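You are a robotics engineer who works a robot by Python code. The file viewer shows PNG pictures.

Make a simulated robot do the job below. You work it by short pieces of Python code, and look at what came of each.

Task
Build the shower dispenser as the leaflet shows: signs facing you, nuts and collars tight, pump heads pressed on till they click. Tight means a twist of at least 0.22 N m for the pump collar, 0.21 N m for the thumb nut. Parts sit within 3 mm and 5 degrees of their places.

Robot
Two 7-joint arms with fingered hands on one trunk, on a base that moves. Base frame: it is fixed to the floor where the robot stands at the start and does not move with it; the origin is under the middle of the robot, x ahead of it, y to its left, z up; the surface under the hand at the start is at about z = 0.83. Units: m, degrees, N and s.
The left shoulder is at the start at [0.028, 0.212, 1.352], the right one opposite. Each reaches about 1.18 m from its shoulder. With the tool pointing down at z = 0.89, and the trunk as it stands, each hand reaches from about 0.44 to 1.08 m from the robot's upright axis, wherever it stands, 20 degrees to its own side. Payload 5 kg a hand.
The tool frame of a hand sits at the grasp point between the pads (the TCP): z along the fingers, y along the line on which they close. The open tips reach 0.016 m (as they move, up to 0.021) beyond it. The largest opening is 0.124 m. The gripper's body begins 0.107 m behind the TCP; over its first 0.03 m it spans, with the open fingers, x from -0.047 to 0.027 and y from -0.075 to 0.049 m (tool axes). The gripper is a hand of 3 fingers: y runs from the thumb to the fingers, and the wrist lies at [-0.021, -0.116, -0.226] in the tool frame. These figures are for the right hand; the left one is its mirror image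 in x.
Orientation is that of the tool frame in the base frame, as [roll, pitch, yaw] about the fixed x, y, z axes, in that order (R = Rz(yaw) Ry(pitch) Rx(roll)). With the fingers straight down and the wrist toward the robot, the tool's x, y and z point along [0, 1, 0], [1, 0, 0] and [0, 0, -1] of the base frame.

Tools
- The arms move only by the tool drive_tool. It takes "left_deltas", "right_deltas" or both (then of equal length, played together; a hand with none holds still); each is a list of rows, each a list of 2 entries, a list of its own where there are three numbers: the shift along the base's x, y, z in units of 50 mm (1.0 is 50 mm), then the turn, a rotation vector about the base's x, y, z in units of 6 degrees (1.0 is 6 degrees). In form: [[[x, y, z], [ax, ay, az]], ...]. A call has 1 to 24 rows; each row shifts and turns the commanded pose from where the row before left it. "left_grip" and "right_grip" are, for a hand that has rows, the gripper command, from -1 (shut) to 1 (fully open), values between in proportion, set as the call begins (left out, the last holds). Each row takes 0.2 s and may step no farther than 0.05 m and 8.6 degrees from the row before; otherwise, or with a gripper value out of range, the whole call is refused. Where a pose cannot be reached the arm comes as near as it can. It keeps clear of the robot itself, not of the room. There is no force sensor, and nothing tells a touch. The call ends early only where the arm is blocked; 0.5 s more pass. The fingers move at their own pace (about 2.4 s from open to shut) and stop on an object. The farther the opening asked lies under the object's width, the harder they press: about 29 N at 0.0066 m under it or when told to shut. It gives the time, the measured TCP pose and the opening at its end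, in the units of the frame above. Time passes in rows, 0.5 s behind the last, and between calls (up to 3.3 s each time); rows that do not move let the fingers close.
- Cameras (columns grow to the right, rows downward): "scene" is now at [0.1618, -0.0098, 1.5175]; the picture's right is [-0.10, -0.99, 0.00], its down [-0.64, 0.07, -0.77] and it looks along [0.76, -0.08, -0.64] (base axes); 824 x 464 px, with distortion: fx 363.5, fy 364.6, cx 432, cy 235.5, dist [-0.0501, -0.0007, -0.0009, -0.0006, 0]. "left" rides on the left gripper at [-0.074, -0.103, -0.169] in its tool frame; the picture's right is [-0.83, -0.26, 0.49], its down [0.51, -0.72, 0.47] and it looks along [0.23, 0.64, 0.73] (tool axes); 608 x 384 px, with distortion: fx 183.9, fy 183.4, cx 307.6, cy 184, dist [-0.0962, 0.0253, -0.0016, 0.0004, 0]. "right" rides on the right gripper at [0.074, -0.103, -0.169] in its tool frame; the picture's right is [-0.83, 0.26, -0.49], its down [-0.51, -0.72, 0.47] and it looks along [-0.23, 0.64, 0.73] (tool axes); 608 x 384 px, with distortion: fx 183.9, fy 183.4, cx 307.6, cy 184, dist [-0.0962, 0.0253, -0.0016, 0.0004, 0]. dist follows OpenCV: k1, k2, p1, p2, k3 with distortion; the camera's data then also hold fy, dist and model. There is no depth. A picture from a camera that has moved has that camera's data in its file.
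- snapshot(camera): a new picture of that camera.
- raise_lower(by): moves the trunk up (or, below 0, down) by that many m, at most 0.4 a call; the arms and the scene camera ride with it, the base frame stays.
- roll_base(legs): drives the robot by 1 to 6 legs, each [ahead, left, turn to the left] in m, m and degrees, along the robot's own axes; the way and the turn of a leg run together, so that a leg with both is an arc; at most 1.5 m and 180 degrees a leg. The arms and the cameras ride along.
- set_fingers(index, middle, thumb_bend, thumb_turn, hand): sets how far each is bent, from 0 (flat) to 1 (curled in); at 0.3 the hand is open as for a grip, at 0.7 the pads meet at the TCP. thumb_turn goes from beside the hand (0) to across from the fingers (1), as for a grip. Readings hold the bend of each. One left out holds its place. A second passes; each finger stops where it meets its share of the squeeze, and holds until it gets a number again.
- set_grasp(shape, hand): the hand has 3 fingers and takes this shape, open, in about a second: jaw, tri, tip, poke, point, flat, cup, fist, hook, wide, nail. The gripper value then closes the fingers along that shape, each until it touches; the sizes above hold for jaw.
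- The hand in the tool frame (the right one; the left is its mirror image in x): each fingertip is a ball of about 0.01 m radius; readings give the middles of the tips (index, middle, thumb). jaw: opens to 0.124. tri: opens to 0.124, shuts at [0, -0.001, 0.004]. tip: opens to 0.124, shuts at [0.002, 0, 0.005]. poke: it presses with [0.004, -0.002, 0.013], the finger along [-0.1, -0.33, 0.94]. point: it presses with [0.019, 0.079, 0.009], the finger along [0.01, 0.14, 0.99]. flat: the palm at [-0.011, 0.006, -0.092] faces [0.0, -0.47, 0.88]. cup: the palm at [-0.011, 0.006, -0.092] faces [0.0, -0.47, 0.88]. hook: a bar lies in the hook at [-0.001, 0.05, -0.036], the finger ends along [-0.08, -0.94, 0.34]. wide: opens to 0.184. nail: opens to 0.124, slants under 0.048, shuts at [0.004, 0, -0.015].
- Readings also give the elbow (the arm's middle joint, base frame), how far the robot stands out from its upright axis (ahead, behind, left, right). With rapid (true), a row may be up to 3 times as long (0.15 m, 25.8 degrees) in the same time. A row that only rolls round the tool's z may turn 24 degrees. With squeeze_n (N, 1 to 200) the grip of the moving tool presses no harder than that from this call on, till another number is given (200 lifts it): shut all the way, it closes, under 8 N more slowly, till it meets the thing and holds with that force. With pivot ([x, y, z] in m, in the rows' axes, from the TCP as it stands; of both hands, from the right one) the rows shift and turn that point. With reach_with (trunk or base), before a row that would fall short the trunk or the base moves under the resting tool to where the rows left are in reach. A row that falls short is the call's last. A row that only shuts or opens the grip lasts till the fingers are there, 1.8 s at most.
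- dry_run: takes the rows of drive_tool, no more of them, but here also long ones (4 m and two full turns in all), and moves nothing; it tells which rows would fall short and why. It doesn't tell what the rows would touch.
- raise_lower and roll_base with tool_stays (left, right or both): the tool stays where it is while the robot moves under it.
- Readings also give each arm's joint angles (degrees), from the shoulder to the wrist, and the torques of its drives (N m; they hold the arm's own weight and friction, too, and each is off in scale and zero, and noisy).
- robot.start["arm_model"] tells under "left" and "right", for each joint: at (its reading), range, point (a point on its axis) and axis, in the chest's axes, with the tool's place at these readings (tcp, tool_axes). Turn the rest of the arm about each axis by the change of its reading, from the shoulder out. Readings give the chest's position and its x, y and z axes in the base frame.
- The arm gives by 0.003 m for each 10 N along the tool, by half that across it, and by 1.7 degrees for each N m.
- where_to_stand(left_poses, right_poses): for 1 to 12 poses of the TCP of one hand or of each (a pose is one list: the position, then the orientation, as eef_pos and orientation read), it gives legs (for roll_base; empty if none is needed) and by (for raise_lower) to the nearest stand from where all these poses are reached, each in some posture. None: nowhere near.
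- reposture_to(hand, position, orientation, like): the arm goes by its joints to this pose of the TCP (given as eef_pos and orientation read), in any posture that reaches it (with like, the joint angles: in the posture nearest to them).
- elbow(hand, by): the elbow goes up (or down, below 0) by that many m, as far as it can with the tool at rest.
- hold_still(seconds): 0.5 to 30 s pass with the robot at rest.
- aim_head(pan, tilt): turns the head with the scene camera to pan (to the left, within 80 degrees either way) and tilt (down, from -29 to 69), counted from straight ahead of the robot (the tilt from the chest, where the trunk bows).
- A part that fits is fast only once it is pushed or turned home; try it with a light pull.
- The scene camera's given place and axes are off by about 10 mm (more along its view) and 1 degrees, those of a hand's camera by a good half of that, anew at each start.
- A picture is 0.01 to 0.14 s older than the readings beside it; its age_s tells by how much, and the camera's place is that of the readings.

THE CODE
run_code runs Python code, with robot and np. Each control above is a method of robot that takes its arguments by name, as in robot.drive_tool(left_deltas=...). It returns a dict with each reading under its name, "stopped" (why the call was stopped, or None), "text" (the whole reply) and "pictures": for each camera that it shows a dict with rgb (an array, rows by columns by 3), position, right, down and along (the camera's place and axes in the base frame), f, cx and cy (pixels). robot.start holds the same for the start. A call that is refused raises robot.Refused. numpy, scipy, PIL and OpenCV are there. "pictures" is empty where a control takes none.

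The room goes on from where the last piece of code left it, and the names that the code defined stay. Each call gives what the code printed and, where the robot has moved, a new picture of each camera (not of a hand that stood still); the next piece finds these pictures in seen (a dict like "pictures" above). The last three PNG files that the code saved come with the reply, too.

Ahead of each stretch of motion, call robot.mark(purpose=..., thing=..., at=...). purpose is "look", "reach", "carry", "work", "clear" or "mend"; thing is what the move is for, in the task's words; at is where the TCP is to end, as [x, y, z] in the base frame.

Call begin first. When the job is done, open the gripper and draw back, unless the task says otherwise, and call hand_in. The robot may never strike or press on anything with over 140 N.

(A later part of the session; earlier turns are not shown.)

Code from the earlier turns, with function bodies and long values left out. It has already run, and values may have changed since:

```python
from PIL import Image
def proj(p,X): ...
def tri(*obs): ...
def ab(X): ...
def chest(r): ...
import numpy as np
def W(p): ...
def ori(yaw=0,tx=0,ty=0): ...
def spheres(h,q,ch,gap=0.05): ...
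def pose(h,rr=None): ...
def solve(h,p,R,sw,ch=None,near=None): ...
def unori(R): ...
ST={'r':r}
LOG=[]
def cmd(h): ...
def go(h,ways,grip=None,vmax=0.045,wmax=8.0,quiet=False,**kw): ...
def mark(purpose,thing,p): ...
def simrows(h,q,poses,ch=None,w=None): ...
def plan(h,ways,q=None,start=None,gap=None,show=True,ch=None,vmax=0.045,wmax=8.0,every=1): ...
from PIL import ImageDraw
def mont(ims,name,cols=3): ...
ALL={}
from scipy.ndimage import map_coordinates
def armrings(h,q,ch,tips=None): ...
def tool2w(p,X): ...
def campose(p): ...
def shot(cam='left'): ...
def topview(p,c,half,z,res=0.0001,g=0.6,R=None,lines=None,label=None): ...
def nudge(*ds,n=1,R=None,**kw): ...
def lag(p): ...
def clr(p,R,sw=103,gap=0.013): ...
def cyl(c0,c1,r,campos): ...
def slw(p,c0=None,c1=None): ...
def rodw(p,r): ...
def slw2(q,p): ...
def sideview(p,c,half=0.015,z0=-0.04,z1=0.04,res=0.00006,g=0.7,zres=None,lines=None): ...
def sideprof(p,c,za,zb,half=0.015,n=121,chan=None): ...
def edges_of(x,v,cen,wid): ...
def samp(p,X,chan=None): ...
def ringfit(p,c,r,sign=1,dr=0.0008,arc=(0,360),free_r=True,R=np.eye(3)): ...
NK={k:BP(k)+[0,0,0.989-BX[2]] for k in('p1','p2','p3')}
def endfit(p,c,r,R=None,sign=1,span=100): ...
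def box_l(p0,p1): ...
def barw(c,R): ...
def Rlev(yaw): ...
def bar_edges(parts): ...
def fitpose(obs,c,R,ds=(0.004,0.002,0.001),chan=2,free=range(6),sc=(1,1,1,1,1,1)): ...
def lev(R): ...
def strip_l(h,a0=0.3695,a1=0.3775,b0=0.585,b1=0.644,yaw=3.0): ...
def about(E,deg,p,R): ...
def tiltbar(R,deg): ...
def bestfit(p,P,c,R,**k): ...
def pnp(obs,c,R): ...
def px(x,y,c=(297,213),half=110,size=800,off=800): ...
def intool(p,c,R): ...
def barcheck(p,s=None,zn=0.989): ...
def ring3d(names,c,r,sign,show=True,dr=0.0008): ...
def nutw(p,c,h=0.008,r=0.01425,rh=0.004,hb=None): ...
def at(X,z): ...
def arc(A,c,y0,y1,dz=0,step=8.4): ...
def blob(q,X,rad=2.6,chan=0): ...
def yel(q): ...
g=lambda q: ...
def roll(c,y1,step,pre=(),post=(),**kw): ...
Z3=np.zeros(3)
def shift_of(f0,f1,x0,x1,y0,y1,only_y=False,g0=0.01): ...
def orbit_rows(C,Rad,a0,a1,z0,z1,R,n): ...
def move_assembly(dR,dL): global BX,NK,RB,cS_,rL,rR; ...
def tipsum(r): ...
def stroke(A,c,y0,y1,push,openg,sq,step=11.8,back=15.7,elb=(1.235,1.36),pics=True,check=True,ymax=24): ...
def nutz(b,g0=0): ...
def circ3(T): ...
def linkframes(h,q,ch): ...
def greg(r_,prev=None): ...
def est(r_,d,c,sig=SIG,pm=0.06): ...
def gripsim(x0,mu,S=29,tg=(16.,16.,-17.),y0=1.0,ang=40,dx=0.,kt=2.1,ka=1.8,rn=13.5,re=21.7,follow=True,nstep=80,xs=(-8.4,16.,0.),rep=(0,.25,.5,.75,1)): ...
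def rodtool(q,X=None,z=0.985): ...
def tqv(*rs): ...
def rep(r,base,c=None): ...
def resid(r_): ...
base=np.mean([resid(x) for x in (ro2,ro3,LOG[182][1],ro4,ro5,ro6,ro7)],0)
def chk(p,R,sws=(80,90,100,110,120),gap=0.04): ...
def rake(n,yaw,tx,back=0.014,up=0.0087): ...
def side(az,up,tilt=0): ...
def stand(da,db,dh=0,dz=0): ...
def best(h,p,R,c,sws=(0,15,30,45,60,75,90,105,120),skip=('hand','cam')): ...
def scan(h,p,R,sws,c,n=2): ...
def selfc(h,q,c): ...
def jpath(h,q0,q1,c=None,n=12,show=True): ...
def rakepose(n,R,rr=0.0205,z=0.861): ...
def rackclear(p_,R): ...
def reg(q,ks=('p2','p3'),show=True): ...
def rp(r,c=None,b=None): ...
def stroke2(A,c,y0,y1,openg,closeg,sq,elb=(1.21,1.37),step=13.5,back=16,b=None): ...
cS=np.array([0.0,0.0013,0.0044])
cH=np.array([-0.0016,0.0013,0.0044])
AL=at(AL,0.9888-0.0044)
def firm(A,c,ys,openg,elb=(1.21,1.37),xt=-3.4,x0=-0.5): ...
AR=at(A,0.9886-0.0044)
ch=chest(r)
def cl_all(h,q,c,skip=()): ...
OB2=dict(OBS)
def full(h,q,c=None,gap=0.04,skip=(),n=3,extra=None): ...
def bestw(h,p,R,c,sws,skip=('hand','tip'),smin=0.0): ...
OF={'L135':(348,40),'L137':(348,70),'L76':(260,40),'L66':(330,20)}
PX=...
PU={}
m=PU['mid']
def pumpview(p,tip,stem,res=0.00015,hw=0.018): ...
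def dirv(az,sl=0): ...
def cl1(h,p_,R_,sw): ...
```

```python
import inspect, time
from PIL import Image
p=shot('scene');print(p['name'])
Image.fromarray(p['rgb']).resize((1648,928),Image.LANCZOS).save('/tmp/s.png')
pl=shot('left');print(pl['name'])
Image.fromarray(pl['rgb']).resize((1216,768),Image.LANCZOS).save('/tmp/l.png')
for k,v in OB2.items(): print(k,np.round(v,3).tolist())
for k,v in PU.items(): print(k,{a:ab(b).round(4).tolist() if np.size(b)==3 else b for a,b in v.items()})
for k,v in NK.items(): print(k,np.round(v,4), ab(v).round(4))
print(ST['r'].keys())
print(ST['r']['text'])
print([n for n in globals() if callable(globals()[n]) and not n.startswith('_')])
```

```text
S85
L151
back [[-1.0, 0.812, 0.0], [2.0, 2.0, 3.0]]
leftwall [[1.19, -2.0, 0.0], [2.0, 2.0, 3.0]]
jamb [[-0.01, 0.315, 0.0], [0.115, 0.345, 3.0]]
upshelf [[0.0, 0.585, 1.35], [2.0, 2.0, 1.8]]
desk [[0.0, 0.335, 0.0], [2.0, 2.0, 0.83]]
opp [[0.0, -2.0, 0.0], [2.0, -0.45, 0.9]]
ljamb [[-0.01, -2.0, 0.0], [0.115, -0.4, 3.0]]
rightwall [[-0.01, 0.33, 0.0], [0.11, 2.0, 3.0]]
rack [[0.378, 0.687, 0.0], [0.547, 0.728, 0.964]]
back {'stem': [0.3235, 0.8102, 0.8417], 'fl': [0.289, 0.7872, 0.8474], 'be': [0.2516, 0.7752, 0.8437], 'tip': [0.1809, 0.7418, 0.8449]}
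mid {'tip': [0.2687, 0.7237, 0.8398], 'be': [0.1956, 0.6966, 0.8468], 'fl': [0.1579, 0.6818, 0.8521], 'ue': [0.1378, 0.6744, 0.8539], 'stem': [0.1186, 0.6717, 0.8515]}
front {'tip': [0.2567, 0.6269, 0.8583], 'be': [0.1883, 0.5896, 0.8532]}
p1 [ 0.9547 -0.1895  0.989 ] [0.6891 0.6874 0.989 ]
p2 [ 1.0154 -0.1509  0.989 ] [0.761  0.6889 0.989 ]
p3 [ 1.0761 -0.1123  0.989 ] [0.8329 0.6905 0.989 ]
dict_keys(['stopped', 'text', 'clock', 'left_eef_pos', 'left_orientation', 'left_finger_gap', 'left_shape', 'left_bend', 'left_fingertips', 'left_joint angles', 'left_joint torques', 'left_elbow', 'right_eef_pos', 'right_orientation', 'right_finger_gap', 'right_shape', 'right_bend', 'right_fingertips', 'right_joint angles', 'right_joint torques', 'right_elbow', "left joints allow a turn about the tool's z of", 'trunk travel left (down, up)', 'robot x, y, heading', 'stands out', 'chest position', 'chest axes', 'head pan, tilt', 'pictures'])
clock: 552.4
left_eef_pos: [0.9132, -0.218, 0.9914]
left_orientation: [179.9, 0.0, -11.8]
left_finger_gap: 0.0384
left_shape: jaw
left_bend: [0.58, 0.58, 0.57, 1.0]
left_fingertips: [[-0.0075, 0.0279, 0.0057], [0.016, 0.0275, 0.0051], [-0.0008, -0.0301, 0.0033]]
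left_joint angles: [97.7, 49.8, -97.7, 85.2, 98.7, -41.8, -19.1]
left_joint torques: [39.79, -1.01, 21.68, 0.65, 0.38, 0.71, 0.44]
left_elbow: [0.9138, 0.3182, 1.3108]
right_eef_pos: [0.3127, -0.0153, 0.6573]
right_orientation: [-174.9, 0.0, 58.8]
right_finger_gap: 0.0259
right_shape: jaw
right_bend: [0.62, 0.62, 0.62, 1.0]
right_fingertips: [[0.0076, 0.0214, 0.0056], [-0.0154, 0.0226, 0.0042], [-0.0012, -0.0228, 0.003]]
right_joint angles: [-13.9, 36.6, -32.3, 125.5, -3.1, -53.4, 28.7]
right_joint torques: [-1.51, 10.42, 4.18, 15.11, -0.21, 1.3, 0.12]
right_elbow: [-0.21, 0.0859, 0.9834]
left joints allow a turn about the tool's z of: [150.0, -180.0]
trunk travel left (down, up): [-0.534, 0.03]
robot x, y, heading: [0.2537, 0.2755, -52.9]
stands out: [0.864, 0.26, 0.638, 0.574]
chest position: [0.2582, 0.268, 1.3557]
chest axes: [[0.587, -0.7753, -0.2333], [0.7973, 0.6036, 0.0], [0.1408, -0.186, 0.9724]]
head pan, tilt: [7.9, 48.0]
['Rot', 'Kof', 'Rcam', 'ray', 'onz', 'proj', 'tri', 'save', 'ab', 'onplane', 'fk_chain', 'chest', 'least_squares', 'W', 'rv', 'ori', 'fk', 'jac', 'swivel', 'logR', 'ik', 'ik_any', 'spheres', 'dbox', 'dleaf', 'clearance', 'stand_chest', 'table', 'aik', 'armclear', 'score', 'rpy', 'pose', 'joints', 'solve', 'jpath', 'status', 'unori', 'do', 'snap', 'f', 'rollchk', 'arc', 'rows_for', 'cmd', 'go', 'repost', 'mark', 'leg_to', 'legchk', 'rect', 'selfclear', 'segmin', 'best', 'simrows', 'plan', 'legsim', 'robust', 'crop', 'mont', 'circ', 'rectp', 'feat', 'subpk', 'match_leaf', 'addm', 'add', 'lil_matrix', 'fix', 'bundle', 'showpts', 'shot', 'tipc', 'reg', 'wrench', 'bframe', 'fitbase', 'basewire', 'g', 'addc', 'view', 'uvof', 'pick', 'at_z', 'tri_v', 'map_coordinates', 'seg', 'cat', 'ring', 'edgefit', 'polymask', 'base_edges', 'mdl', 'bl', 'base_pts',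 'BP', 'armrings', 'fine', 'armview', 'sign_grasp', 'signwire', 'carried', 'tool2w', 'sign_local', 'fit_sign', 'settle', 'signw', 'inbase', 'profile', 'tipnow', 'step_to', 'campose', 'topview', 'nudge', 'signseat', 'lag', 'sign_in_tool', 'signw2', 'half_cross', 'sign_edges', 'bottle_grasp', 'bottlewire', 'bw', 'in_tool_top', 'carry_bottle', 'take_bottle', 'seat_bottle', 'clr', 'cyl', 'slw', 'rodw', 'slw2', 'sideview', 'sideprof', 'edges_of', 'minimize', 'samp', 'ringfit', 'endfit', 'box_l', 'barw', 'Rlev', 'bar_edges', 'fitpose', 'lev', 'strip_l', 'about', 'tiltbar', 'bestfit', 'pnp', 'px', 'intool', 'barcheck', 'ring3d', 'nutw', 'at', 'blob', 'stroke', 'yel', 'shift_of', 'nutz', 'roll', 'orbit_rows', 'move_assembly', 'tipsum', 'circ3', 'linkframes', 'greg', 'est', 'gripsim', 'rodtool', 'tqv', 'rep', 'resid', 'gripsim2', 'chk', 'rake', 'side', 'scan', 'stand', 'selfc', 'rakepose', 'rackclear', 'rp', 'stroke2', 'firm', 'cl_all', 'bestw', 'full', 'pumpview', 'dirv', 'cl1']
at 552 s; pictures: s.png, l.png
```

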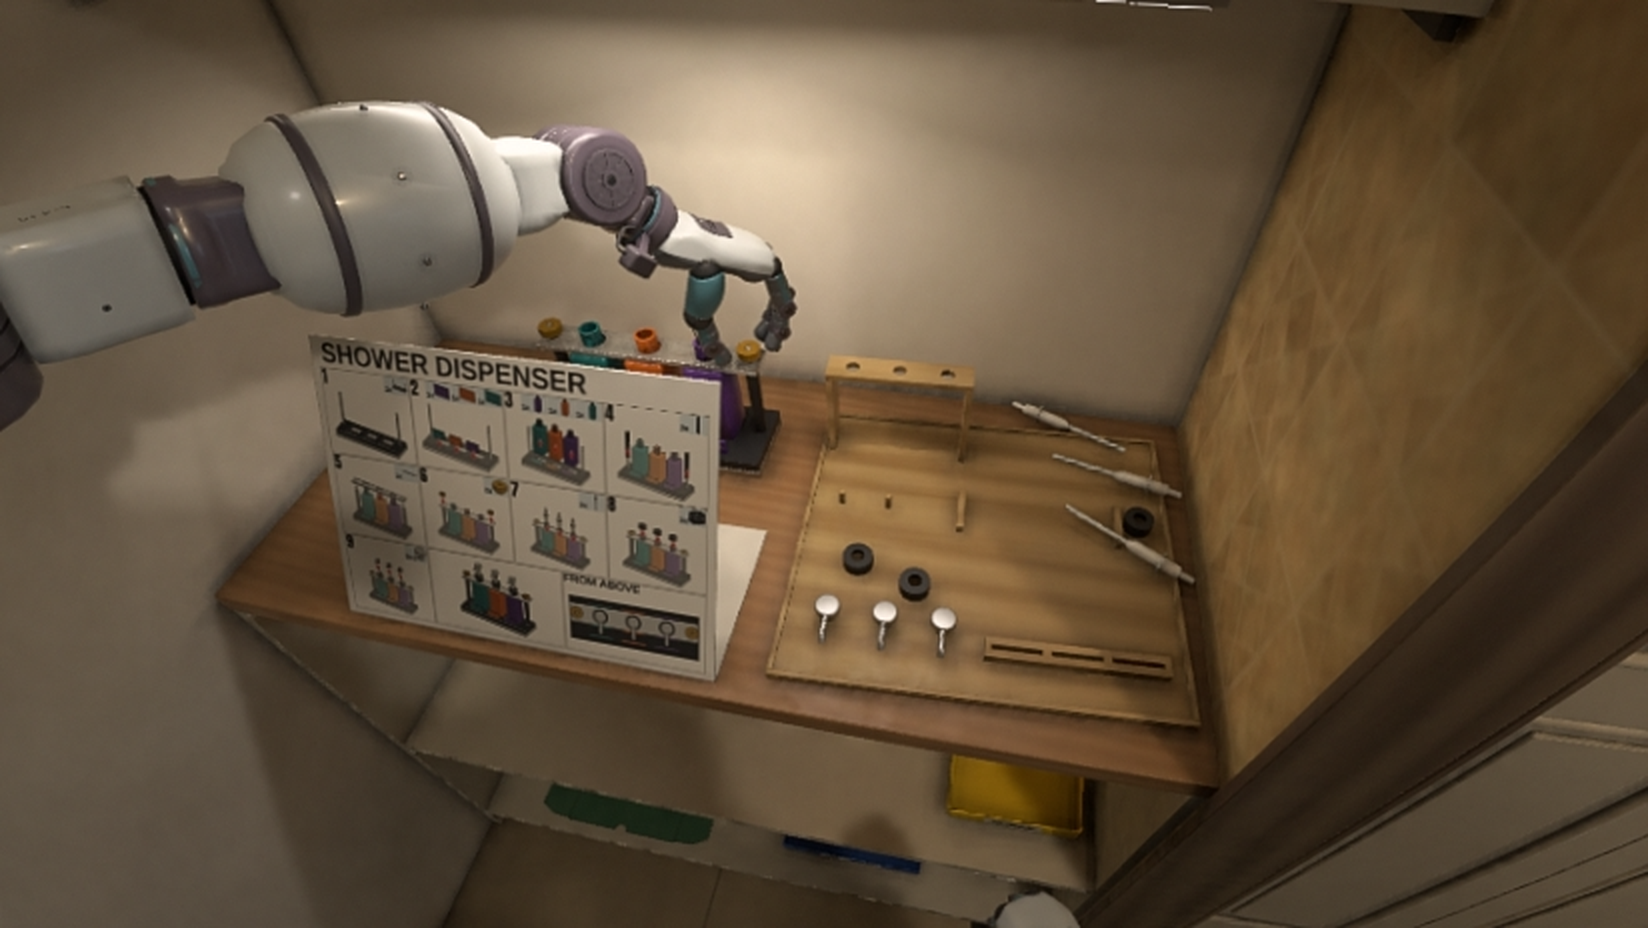

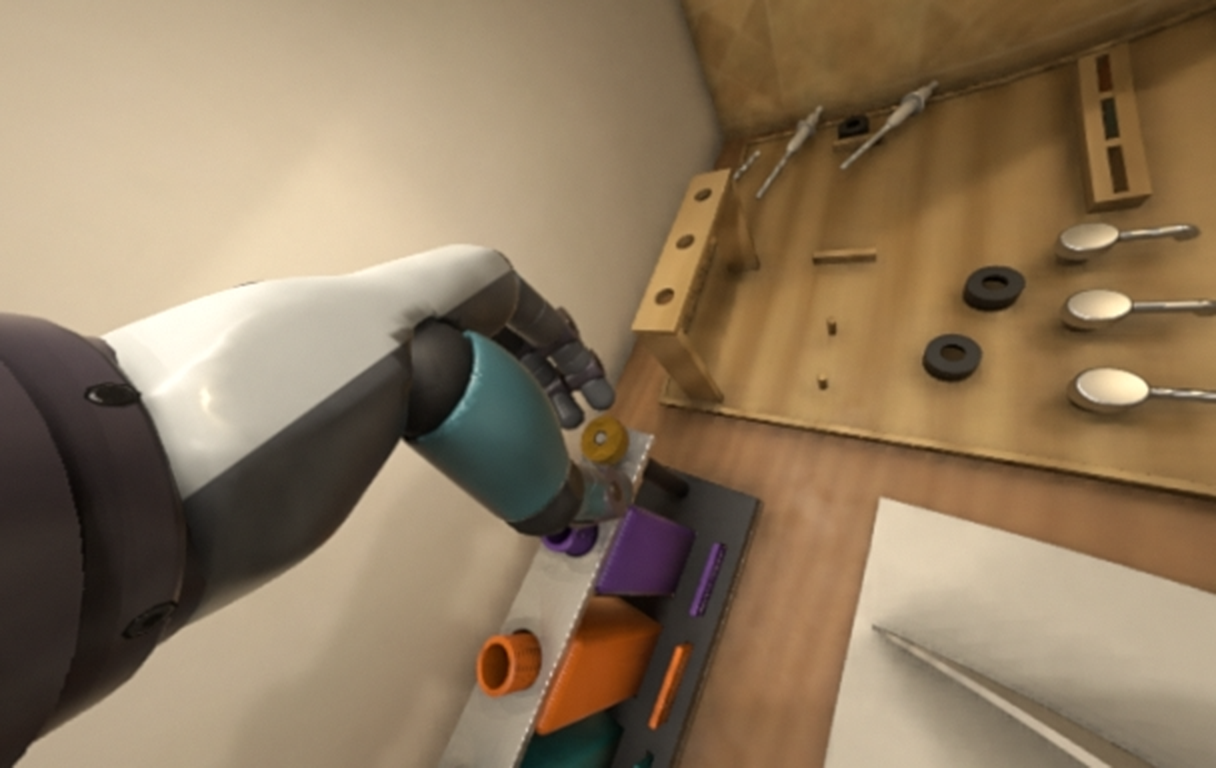

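```python
ch=chest(ST['r'])
t0=time.time()
print(np.round(side(0,1,30).T@np.array([0,0,-1.]),2),np.round(side(0,1,-30).T@np.array([0,0,-1.]),2),np.round(side(0,-1,30).T@np.array([0,0,-1.]),2),np.round(side(0,-1,-30).T@np.array([0,0,-1.]),2))
print(cl1('left',NK['p2']+[0,0,0.1],side(0,1,-30),90),time.time()-t0)
```

```text
[-0.87  0.   -0.5 ] [-0.87  0.    0.5 ] [ 0.87  0.   -0.5 ] [0.87 0.   0.5 ]
6 0.017027616500854492
at 552 s; pictures: none, as the robot has not moved
```

```python
t0=time.time()
res={}
for up in (1,-1):
  for tl in (0,-20,-35,-50,-65):
    out=[]
    for nk in ('p1','p2','p3'):
        bst=(-99,)
        for az in range(-120,61,15):
            R=side(az,up,tl)
            for sw in (30,50,70,90,110,125):
                c=cl1('left',NK[nk]+[0,0,0.13],R,sw)
                if c<=bst[0]: continue
                c=min(c,cl1('left',NK[nk]+[0,0,0.04],R,sw))
                if c>bst[0]: bst=(c,az,sw)
        out.append(bst)
    print(up,tl,out,'%.0f'%(time.time()-t0))
```

```text
1 0 [(5, -60, 110), (3, -45, 110), (3, -45, 110)] 2
1 -20 [(32, -45, 125), (28, -45, 125), (21, -45, 125)] 5
1 -35 [(32, -30, 90), (33, -30, 110), (33, -30, 90)] 8
1 -50 [(16, 30, 30), (14, 30, 30), (13, 30, 30)] 10
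1 -65 [(-3, 60, 125), (-3, 60, 30), (-1, 60, 30)] 12
-1 0 [(4, -105, 125), (2, -90, 110), (5, -75, 110)] 14
-1 -20 [(10, -120, 125), (5, 30, 125), (6, -105, 90)] 16
-1 -35 [(33, -90, 125), (34, 30, 110), (35, 30, 110)] 19
-1 -50 [(39, -75, 50), (39, -75, 50), (39, -75, 50)] 21
-1 -65 [(25, -45, 30), (25, -45, 30), (24, -45, 30)] 23
at 552 s; pictures: none, as the robot has not moved
```

```python
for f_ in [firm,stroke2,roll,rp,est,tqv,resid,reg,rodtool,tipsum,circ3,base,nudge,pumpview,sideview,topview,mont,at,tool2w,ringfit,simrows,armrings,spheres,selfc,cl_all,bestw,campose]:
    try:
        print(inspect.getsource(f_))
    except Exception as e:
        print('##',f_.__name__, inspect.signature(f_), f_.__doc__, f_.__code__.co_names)
print(ab(AL),ab(AR),cH,cS)
print(len(LOG),type(LOG[-1]))
```

```text
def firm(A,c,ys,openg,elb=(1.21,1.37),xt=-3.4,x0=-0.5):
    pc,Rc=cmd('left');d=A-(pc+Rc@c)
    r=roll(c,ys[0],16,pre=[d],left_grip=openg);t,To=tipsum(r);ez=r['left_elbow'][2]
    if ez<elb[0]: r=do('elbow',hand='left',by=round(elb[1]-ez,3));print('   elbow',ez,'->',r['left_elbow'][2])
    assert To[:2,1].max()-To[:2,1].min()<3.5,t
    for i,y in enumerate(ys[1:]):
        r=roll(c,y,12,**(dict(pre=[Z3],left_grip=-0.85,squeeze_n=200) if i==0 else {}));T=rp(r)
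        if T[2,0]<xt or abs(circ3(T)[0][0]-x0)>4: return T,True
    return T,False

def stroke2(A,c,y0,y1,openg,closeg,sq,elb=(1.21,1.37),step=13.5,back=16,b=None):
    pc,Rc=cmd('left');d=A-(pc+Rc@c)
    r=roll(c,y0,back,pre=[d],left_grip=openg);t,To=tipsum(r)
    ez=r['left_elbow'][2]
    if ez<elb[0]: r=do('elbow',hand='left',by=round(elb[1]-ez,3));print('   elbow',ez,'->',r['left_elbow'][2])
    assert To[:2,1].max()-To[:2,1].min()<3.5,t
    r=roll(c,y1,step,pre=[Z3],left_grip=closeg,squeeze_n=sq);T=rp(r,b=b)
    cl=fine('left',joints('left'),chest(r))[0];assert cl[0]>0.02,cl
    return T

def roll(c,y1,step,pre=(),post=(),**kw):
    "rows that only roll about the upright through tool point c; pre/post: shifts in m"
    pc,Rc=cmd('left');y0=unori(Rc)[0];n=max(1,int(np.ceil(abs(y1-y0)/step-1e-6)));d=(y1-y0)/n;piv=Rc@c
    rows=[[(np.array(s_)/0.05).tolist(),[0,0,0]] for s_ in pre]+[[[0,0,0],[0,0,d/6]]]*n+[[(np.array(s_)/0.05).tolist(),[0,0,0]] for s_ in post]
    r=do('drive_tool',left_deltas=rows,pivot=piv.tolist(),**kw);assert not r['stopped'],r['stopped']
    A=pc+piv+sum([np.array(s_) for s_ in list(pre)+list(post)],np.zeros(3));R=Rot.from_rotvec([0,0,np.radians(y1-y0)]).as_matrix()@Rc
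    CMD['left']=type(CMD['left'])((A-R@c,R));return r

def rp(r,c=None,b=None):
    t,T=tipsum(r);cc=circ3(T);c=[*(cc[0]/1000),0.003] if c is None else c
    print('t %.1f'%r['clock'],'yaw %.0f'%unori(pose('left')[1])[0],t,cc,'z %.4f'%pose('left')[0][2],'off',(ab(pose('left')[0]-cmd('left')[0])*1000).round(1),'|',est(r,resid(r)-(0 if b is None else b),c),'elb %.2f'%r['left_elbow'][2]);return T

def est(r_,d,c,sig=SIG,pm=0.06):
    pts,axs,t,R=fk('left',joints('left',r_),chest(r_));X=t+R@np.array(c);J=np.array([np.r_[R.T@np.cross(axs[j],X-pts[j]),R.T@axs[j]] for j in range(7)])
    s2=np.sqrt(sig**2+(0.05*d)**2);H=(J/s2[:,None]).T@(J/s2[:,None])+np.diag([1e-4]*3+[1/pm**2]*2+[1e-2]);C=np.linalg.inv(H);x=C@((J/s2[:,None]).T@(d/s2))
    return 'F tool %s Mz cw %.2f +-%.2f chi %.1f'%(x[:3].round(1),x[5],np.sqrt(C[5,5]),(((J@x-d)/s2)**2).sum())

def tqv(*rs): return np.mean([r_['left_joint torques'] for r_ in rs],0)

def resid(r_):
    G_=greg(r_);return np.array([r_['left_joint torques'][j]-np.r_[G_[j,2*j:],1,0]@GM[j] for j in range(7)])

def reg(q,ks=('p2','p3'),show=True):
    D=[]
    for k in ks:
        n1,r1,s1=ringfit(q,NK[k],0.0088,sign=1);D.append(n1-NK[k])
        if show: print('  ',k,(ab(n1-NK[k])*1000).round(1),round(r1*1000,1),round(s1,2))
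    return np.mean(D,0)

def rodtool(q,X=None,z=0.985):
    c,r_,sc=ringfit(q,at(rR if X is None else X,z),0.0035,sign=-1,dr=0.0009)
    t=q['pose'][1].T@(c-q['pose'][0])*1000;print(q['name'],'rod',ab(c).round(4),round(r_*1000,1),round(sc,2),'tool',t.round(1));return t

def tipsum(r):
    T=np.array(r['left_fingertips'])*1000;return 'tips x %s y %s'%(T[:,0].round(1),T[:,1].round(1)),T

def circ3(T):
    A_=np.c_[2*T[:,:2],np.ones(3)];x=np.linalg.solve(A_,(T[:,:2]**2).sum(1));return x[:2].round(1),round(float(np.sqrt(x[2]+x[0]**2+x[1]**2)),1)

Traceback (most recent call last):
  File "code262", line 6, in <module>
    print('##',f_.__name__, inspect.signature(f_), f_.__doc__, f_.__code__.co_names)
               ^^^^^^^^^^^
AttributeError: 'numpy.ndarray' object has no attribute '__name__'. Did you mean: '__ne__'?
at 552 s; pictures: none, as the robot has not moved
```

```python
print(ab(AL),ab(AR),cH,cS,base)
print(len(LOG),type(LOG[-1]))
e=LOG[-1]
print([type(x) for x in e] if isinstance(e,(tuple,list)) else e.keys())
```

```text
## mont (ims, name, cols=3) None ('max', 'len', 'np', 'zeros', 'min', 'uint8', 'enumerate', 'shape', 'Image', 'fromarray', 'save')
## armrings (h, q, ch, tips=None) None ('fk', 'np', 'linalg', 'norm', 'cross', 'append', 'circ', 'abs', 'array', 'PROF')
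## spheres (h, q, ch, gap=0.05) None ('fk', 'append', 'np', 'linalg', 'norm', 'array')
## fine (h, q, ch=None, boxes=None) None ('chest', 'ST', 'armrings', 'MAB', 'T', 'append', 'round', 'float', 'dleaf', 'min', 'OBS', 'items', 'dbox', 'sort', 'set', 'add')
## clearance (h, q, ch, gap=0.05, full=False) None ('spheres', 'np', 'array', 'MAB', 'T', 'OBS', 'items', 'dbox', 'where', 'argmin', 'append', 'round', 'float', 'EXTRA', 'dleaf', 'sort')
[0.8867 0.6915 0.9844] [0.636  0.6893 0.9842] [-0.0016  0.0013  0.0044] [0.     0.0013 0.0044] [-0.6425 -0.305  -0.6505  0.2445 -0.0023 -0.0461  0.0003]
281 <class 'tuple'>
[<class 'str'>, <class 'dict'>]
at 552 s; pictures: none, as the robot has not moved
```

```python
for n,r in LOG:
    if r.get('left_shape') not in ('jaw',None): print(n,r['clock'],r['left_shape'],r['left_finger_gap'],r['left_bend'],(np.array(r['left_fingertips'])*1000).round(1).tolist())
print(np.array(ST['r']['left_fingertips']))
pc,Rc=cmd('left');print(ab(pc),unori(Rc))
c=np.array([-0.0006,0.0013,0.0044]);AL2=at(AL,0.9839)
R1=ori(50);p1=AL2-R1@c
ways=[(pc+[0,0,0.034],Rc,1),(p1+[0,0,0.034],R1,12)]
q=plan('left',ways,every=2)
print(full('left',q))
q=plan('left',ways+[(p1,R1,2),(AL2-ori(-25)@c,ori(-25),10)],every=2)
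```

```text
set_grasp 185.7 nail 0.1193 [0.31, 0.9, 0.33, 0.97] [[-0.4, 70.3, 3.6], [13.5, -3.5, -51.1], [0.3, -70.8, 2.8]]
drive_tool 189.2 nail 0.052 [0.61, 0.93, 0.44, 1.0] [[-1.7, 36.0, -12.2], [11.9, -4.0, -56.3], [-2.1, -36.7, -12.5]]
drive_tool 190.7 nail 0.052 [0.61, 0.93, 0.44, 1.0] [[-1.7, 36.0, -12.2], [11.9, -4.0, -56.3], [-2.1, -36.7, -12.5]]
drive_tool 191.5 nail 0.052 [0.61, 0.93, 0.44, 1.0] [[-2.0, 35.1, -11.5], [11.9, -4.0, -56.3], [-2.1, -36.7, -12.5]]
drive_tool 192.0 nail 0.0517 [0.61, 0.93, 0.44, 1.0] [[-2.8, 35.6, -12.0], [11.9, -4.0, -56.3], [-2.1, -36.7, -12.5]]
drive_tool 192.7 nail 0.0391 [0.7, 0.93, 0.48, 1.0] [[-4.2, 28.0, -14.4], [11.9, -4.0, -56.3], [-2.7, -31.0, -16.4]]
drive_tool 193.5 nail 0.0342 [0.7, 0.96, 0.5, 1.0] [[-4.8, 26.6, -13.6], [12.5, -4.1, -62.2], [-2.9, -29.9, -15.3]]
drive_tool 194.5 nail 0.0307 [0.72, 1.0, 0.5, 1.0] [[-5.7, 22.6, -16.6], [13.3, -3.0, -70.7], [-2.9, -25.6, -17.0]]
drive_tool 196.1 nail 0.0491 [0.63, 0.93, 0.44, 1.0] [[-3.7, 34.3, -14.0], [13.4, -4.0, -56.4], [-2.8, -35.1, -15.4]]
drive_tool 196.8 nail 0.0487 [0.64, 0.93, 0.44, 1.0] [[-3.7, 34.3, -14.0], [13.4, -4.0, -56.4], [-2.8, -35.1, -15.4]]
drive_tool 198.6 nail 0.036 [0.71, 0.96, 0.5, 1.0] [[-4.2, 26.4, -15.0], [13.2, -4.1, -61.9], [-2.3, -29.8, -16.0]]
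drive_tool 199.5 nail 0.0336 [0.7, 0.96, 0.5, 1.0] [[-4.7, 26.2, -14.4], [12.5, -3.7, -62.3], [-3.0, -29.0, -15.9]]
drive_tool 200.5 nail 0.0324 [0.71, 1.0, 0.5, 1.0] [[-3.6, 25.6, -14.5], [12.4, -2.9, -70.4], [-3.1, -29.8, -14.5]]
drive_tool 202.2 nail 0.0324 [0.71, 1.0, 0.5, 1.0] [[-3.6, 25.6, -14.5], [12.4, -2.9, -70.4], [-3.1, -29.8, -14.5]]
drive_tool 203.7 nail 0.0324 [0.71, 1.0, 0.5, 1.0] [[-3.6, 25.6, -14.5], [12.4, -2.9, -70.4], [-3.1, -29.8, -14.5]]
drive_tool 205.3 nail 0.0587 [0.55, 0.93, 0.43, 1.0] [[-2.5, 38.9, -6.1], [12.9, -3.9, -56.7], [-0.6, -40.1, -7.1]]
drive_tool 206.3 nail 0.0587 [0.55, 0.93, 0.44, 1.0] [[-2.5, 38.9, -6.1], [13.5, -4.4, -57.2], [-0.6, -40.1, -7.1]]
set_fingers 317.0 fingers 0.0992 [0.46, 0.4, 0.35, 1.0] [[-8.0, 46.5, 5.1], [16.0, 54.4, 7.5], [6.8, -66.0, 2.6]]
hold_still 317.5 fingers 0.11 [0.46, 0.32, 0.3, 1.0] [[-8.0, 46.5, 5.1], [14.9, 68.2, 7.1], [8.8, -76.3, 0.4]]
drive_tool 322.5 fingers 0.1145 [0.46, 0.08, 0.22, 1.0] [[-9.4, 47.4, 6.2], [15.5, 118.4, -11.7], [8.2, -81.4, -2.1]]
drive_tool 326.1 fingers 0.1119 [0.45, 0.08, 0.14, 1.0] [[-5.3, 48.1, 4.7], [15.5, 118.4, -11.7], [7.8, -77.8, -0.9]]
set_fingers 376.5 fingers 0.0258 [0.62, 0.65, 0.68, 1.0] [[-7.8, 19.0, 6.4], [15.6, 14.3, 8.0], [-0.9, -20.9, 6.1]]
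drive_tool 378.0 fingers 0.0272 [0.63, 0.71, 0.63, 1.0] [[-6.7, 18.6, 5.3], [16.1, 5.7, 5.0], [2.7, -21.6, 2.6]]
hold_still 378.5 fingers 0.0233 [0.61, 0.7, 0.64, 1.0] [[-7.8, 20.3, 6.9], [16.8, 6.7, 4.9], [10.6, -11.9, -1.2]]
hold_still 379.0 fingers 0.0234 [0.62, 0.7, 0.64, 1.0] [[-7.8, 20.3, 6.9], [16.8, 6.7, 4.9], [10.5, -12.7, 0.1]]
set_grasp 396.1 flat 0.1192 [0.02, 0.04, 0.33, 0.2] [[-16.3, 115.5, -27.6], [15.0, 124.3, -16.7], [-54.5, 66.8, -55.9]]
elbow 398.5 flat 0.1192 [0.01, 0.0, 0.7, 0.0] [[-16.4, 118.3, -30.2], [14.3, 131.9, -24.0], [-50.6, 69.0, -57.0]]
drive_tool 400.3 flat 0.1192 [0.01, 0.0, 0.7, 0.0] [[-16.4, 118.3, -30.2], [14.3, 131.9, -24.0], [-50.6, 69.0, -57.0]]
elbow 401.4 flat 0.1192 [0.01, 0.0, 0.7, 0.0] [[-16.4, 118.3, -30.2], [14.3, 131.9, -24.0], [-50.6, 69.0, -57.0]]
drive_tool 402.4 flat 0.1192 [0.01, 0.0, 0.7, 0.0] [[-16.4, 118.3, -30.2], [14.3, 131.9, -24.0], [-50.6, 69.0, -57.0]]
drive_tool 405.3 flat 0.1192 [0.01, 0.0, 0.7, 0.0] [[-16.4, 118.3, -30.2], [14.4, 131.7, -23.8], [-50.6, 69.0, -57.0]]
drive_tool 407.0 flat 0.1192 [0.01, 0.0, 0.7, 0.0] [[-16.4, 118.3, -30.2], [14.4, 131.7, -23.8], [-50.6, 69.0, -57.0]]
elbow 408.2 flat 0.1192 [0.01, 0.0, 0.7, 0.0] [[-16.4, 118.3, -30.2], [14.4, 131.7, -23.8], [-50.6, 69.0, -57.0]]
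drive_tool 409.3 flat 0.1192 [0.01, 0.0, 0.7, 0.0] [[-16.4, 118.3, -30.2], [15.0, 131.1, -23.8], [-50.6, 69.0, -57.0]]
drive_tool 412.5 flat 0.1192 [0.0, 0.0, 0.7, 0.0] [[-17.1, 119.6, -30.5], [15.0, 131.1, -23.8], [-50.6, 69.0, -57.0]]
drive_tool 413.9 flat 0.0 [0.0, 0.0, 0.7, 0.0] [[-16.5, 118.7, -30.4], [15.0, 130.6, -23.6], [-50.6, 69.0, -57.0]]
[[-0.0075  0.0279  0.0057]
 [ 0.016   0.0275  0.0051]
 [-0.0008 -0.0301  0.0033]]
[0.638  0.6895 0.9886] [-46.   0.  -0.]
0 [0.638 0.69  1.023] elb [0.94 0.24 1.33] sw 96 lim j3 50 (0.034, 'upshelf', 'fore') self 0.34
2 [0.679 0.69  1.023] elb [0.96 0.22 1.34] sw 99 lim j3 46 (0.048, 'upshelf', 'fore') self 0.34
4 [0.721 0.69  1.022] elb [0.97 0.2  1.35] sw 100 lim j3 43 (0.05, 'upshelf', 'wrist') self 0.35
6 [0.762 0.69  1.022] elb [0.98 0.19 1.35] sw 100 lim j3 43 (0.051, 'upshelf', 'wrist') self 0.35
8 [0.803 0.69  1.022] elb [0.98 0.19 1.35] sw 100 lim j3 43 (0.051, 'upshelf', 'wrist') self 0.35
10 [0.845 0.69  1.022] elb [0.98 0.19 1.35] sw 100 lim j3 43 (0.05, 'upshelf', 'wrist') self 0.35
12 [0.886 0.69  1.022] elb [0.97 0.2  1.35] sw 100 lim j6 43 (0.05, 'upshelf', 'wrist') self 0.35
rows 13 worst (0.034, 'upshelf', 'fore') joint margin 43 q end [ 104.   56. -103.   86.   53.  -72.   87.]
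[(0.049, 'upshelf', 'drum'), (0.05, 'upshelf', 'neck'), (0.055, 'upshelf', 'fore')]
0 [0.638 0.69  1.023] elb [0.94 0.24 1.33] sw 96 lim j3 50 (0.034, 'upshelf', 'fore') self 0.34
2 [0.679 0.69  1.023] elb [0.96 0.22 1.34] sw 99 lim j3 46 (0.048, 'upshelf', 'fore') self 0.34
4 [0.721 0.69  1.022] elb [0.97 0.2  1.35] sw 100 lim j3 43 (0.05, 'upshelf', 'wrist') self 0.35
6 [0.762 0.69  1.022] elb [0.98 0.19 1.35] sw 100 lim j3 43 (0.051, 'upshelf', 'wrist') self 0.35
8 [0.803 0.69  1.022] elb [0.98 0.19 1.35] sw 100 lim j3 43 (0.051, 'upshelf', 'wrist') self 0.35
10 [0.845 0.69  1.022] elb [0.98 0.19 1.35] sw 100 lim j3 43 (0.05, 'upshelf', 'wrist') self 0.35
12 [0.886 0.69  1.022] elb [0.97 0.2  1.35] sw 100 lim j6 43 (0.05, 'upshelf', 'wrist') self 0.35
14 [0.886 0.69  0.988] elb [0.97 0.2  1.33] sw 101 lim j3 43 (0.07, 'upshelf', 'fore') self 0.35
16 [0.886 0.69  0.988] elb [0.98 0.18 1.33] sw 102 lim j3 43 (0.072, 'back', 'tip') self 0.35
18 [0.887 0.69  0.988] elb [0.99 0.17 1.34] sw 102 lim j3 42 (0.068, 'back', 'tip') self 0.36
20 [0.887 0.69  0.988] elb [1.   0.16 1.34] sw 102 lim j3 42 (0.066, 'back', 'hand') self 0.36
22 [0.887 0.691 0.988] elb [1.   0.16 1.33] sw 102 lim j3 44 (0.065, 'back', 'hand') self 0.36
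24 [0.888 0.691 0.988] elb [0.99 0.17 1.32] sw 99 lim j3 49 (0.063, 'leaflet', 'cam') self 0.36
rows 25 worst (0.034, 'upshelf', 'fore') joint margin 42 q end [ 97.  61. -98.  74. 105. -41. -23.]
at 552 s; pictures: none, as the robot has not moved
```

```python
mark('reach','left thumb nut',p1)
r=go('left',[(pc+[0,0,0.034],Rc,2),(p1+[0,0,0.034],R1,12),(p1+[0,0,0.026],R1,1)])
q=shot('left');d=reg(q,('p1','p2','p3'));rodtool(q,AL,0.985)
print(tipsum(r)[0],ab(pose('left')[0]-cmd('left')[0])*1000)
Image.fromarray(topview(q,AL,(0.03,0.03),0.985)).save('/tmp/t.png')
```

```text
t 556.1 stop None | left tcp [0.8875 0.6883 1.0162] ori [50.5 -0.3 -0. ] gap 0.0384 sw 100 q [ 103.2   56.3 -103.3   86.5   52.2  -71.6   88.2] tq [37.74, -2.51, 20.53, -0.31, -1.25, -0.28, 0.42] (0.057, 'upshelf', 'fore')
   err mm [ 1.4 -2.   1.9] deg [-0.19  0.23  0.5 ]
   p1 [1.4 0.6 0. ] 9.3 0.62
   p2 [2.3 0.3 0. ] 9.1 1.07
   p3 [2.  0.1 0. ] 9.0 0.83
L152 rod [0.8882 0.6917 0.985 ] 2.9 0.6 tool [-3.1  1.6 30.6]
tips x [-7.4 16.  -0.8] y [ 28.6  27.5 -30.1] [ 1.3735 -1.9806  1.9   ]
at 556 s; pictures: scene, left, t.png
```

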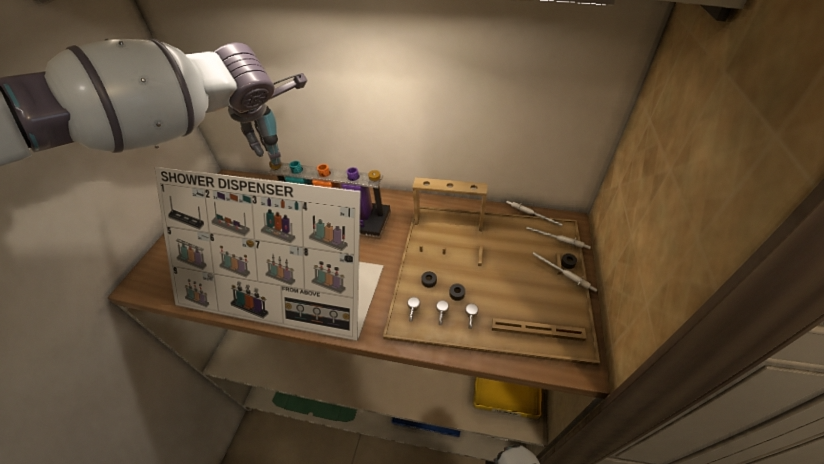

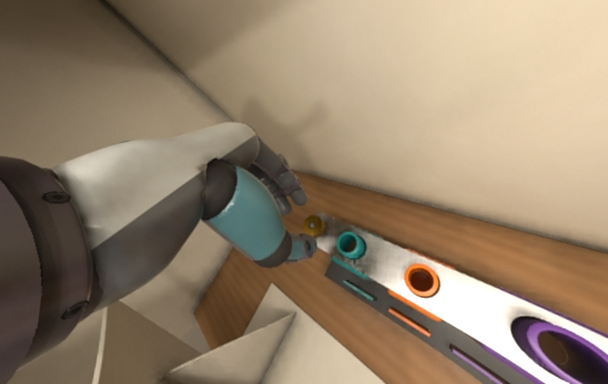

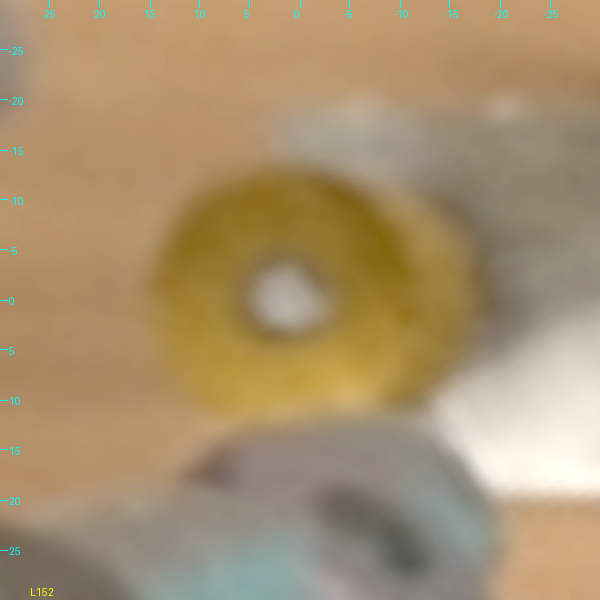

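```python
AL2=W([0.8870,0.6915,0.9839]);p1=AL2-R1@c
r=go('left',[(p1,R1,3),(p1,R1,1)])
q=shot('left');d=reg(q,('p1','p2','p3'));rodtool(q,AL,0.985)
print(tipsum(r)[0],ab(pose('left')[0]-cmd('left')[0])*1000);ro=r
print(est(r,resid(r),c))
```

```text
t 557.0 stop None | left tcp [0.8869 0.6881 0.9889] ori [50.4 -0.3 -0.1] gap 0.0384 sw 101 q [ 101.    55.8 -103.3   85.6   50.9  -70.1   89.3] tq [38.7, -1.66, 20.29, -0.29, -1.26, -0.21, 0.42] (0.071, 'upshelf', 'fore')
   err mm [ 0.5 -2.1  0.6] deg [-0.12  0.29  0.4 ]
   p1 [2.1 1.9 0. ] 8.6 0.51
   p2 [1.6 1.4 0. ] 9.1 1.07
   p3 [1.1 1.3 0. ] 9.0 0.85
L153 rod [0.8864 0.6933 0.985 ] 3.3 0.52 tool [-3.7  1.7  4.2]
tips x [-7.4 16.  -0.8] y [ 28.6  27.5 -30.1] [ 0.5397 -2.0563  0.6   ]
F tool [-0.3  0.1 -0.7] Mz cw -0.03 +-0.08 chi 0.6
at 557 s; pictures: scene, left
```

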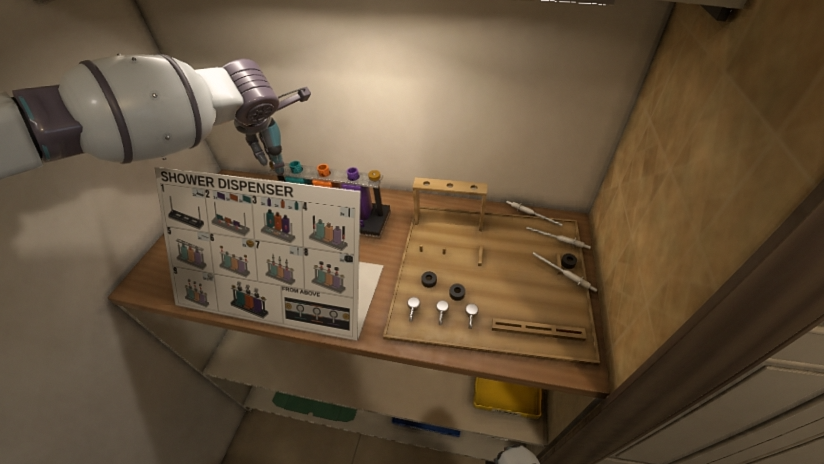

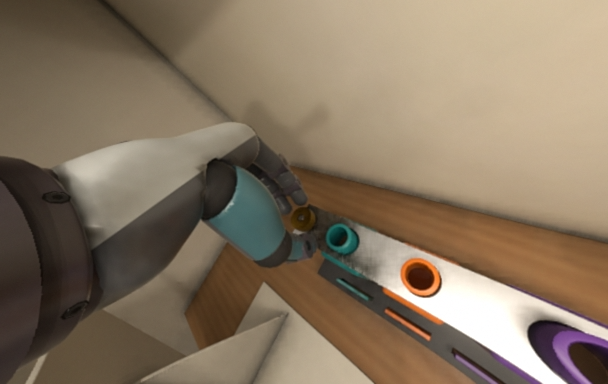

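```python
mark('work','left thumb nut',p1)
r=roll(c,38,12,pre=[W([-0.0006,0.0012,0]),Z3],left_grip=-0.85,squeeze_n=200);T=rp(r)
```

```text
t 558.1 yaw 39 tips x [-9.  14.7  0.4] y [ 19.8  13.7 -19.8] (array([-1.3,  0.7]), 20.6) z 0.9907 off [-0.1 -2.   2.4] | F tool [-0.7 -0.4 -0.1] Mz cw -0.03 +-0.08 chi 0.5 elb 1.33
at 558 s; pictures: scene, left
```

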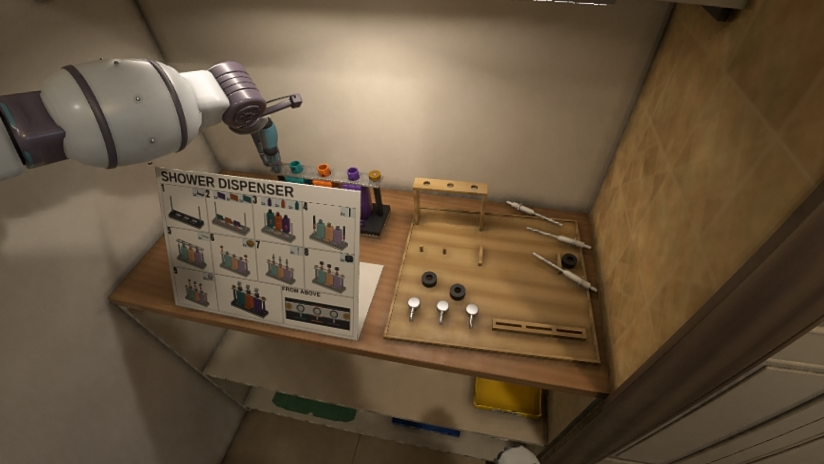

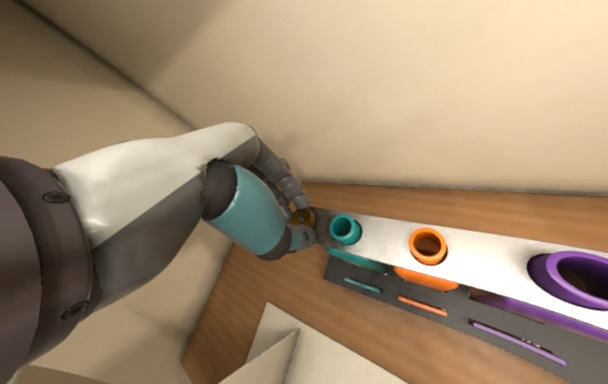

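```python
r=roll(c,2,12,pre=[np.array([0,0,-0.0015])]);T=rp(r);print('yaw lag',unori(pose('left')[1])[0]-unori(cmd('left')[1])[0], (T[:,2]).round(1));r1=r
```

```text
t 559.5 yaw 3 tips x [-8.7 15.8 -6.5] y [ 17.2  14.  -19. ] (array([ 1.5, -0.3]), 20.3) z 0.9891 off [-0.5 -1.1  2.3] | F tool [1.7 0.4 1.9] Mz cw 0.25 +-0.09 chi 2.9 elb 1.33
yaw lag 0.799825466986174 [5.9 4.3 2.9]
at 559 s; pictures: scene, left
```

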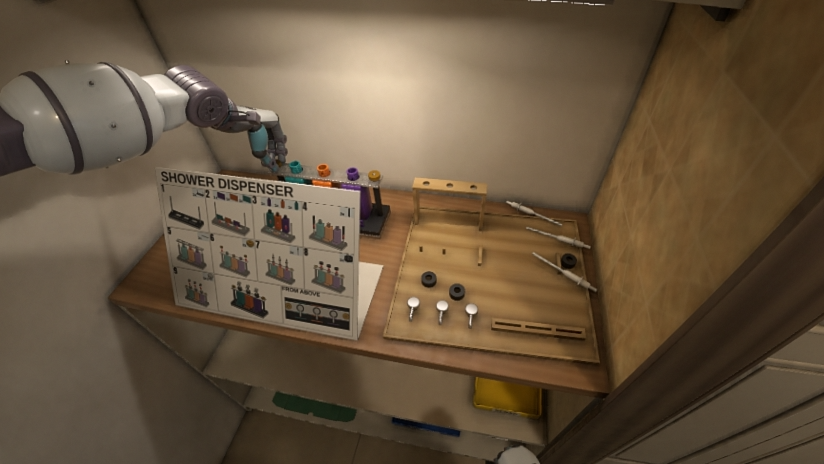

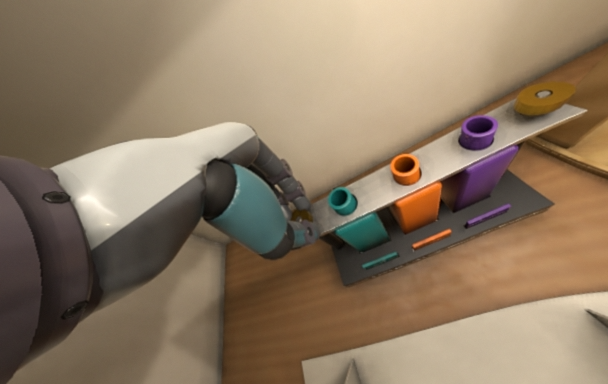

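```python
Rc=cmd('left')[1]
r=roll(c,-20,11,pre=[Rc@np.array([0.0014,0,0.0004])]);T=rp(r);print('yaw lag',unori(pose('left')[1])[0]-unori(cmd('left')[1])[0], (T[:,2]).round(1));r2=r
```

```text
t 560.7 yaw -19 tips x [-10.9  14.7  13.1] y [16.8  8.2 -6.7] (array([-1.5,  2.4]), 17.2) z 0.9895 off [3.1 2.5 3.1] | F tool [-11.3  -5.8   5. ] Mz cw 0.08 +-0.09 chi 5.0 elb 1.32
yaw lag 0.9979055804417563 [ 4.8  2.  -1.4]
at 561 s; pictures: scene, left
```

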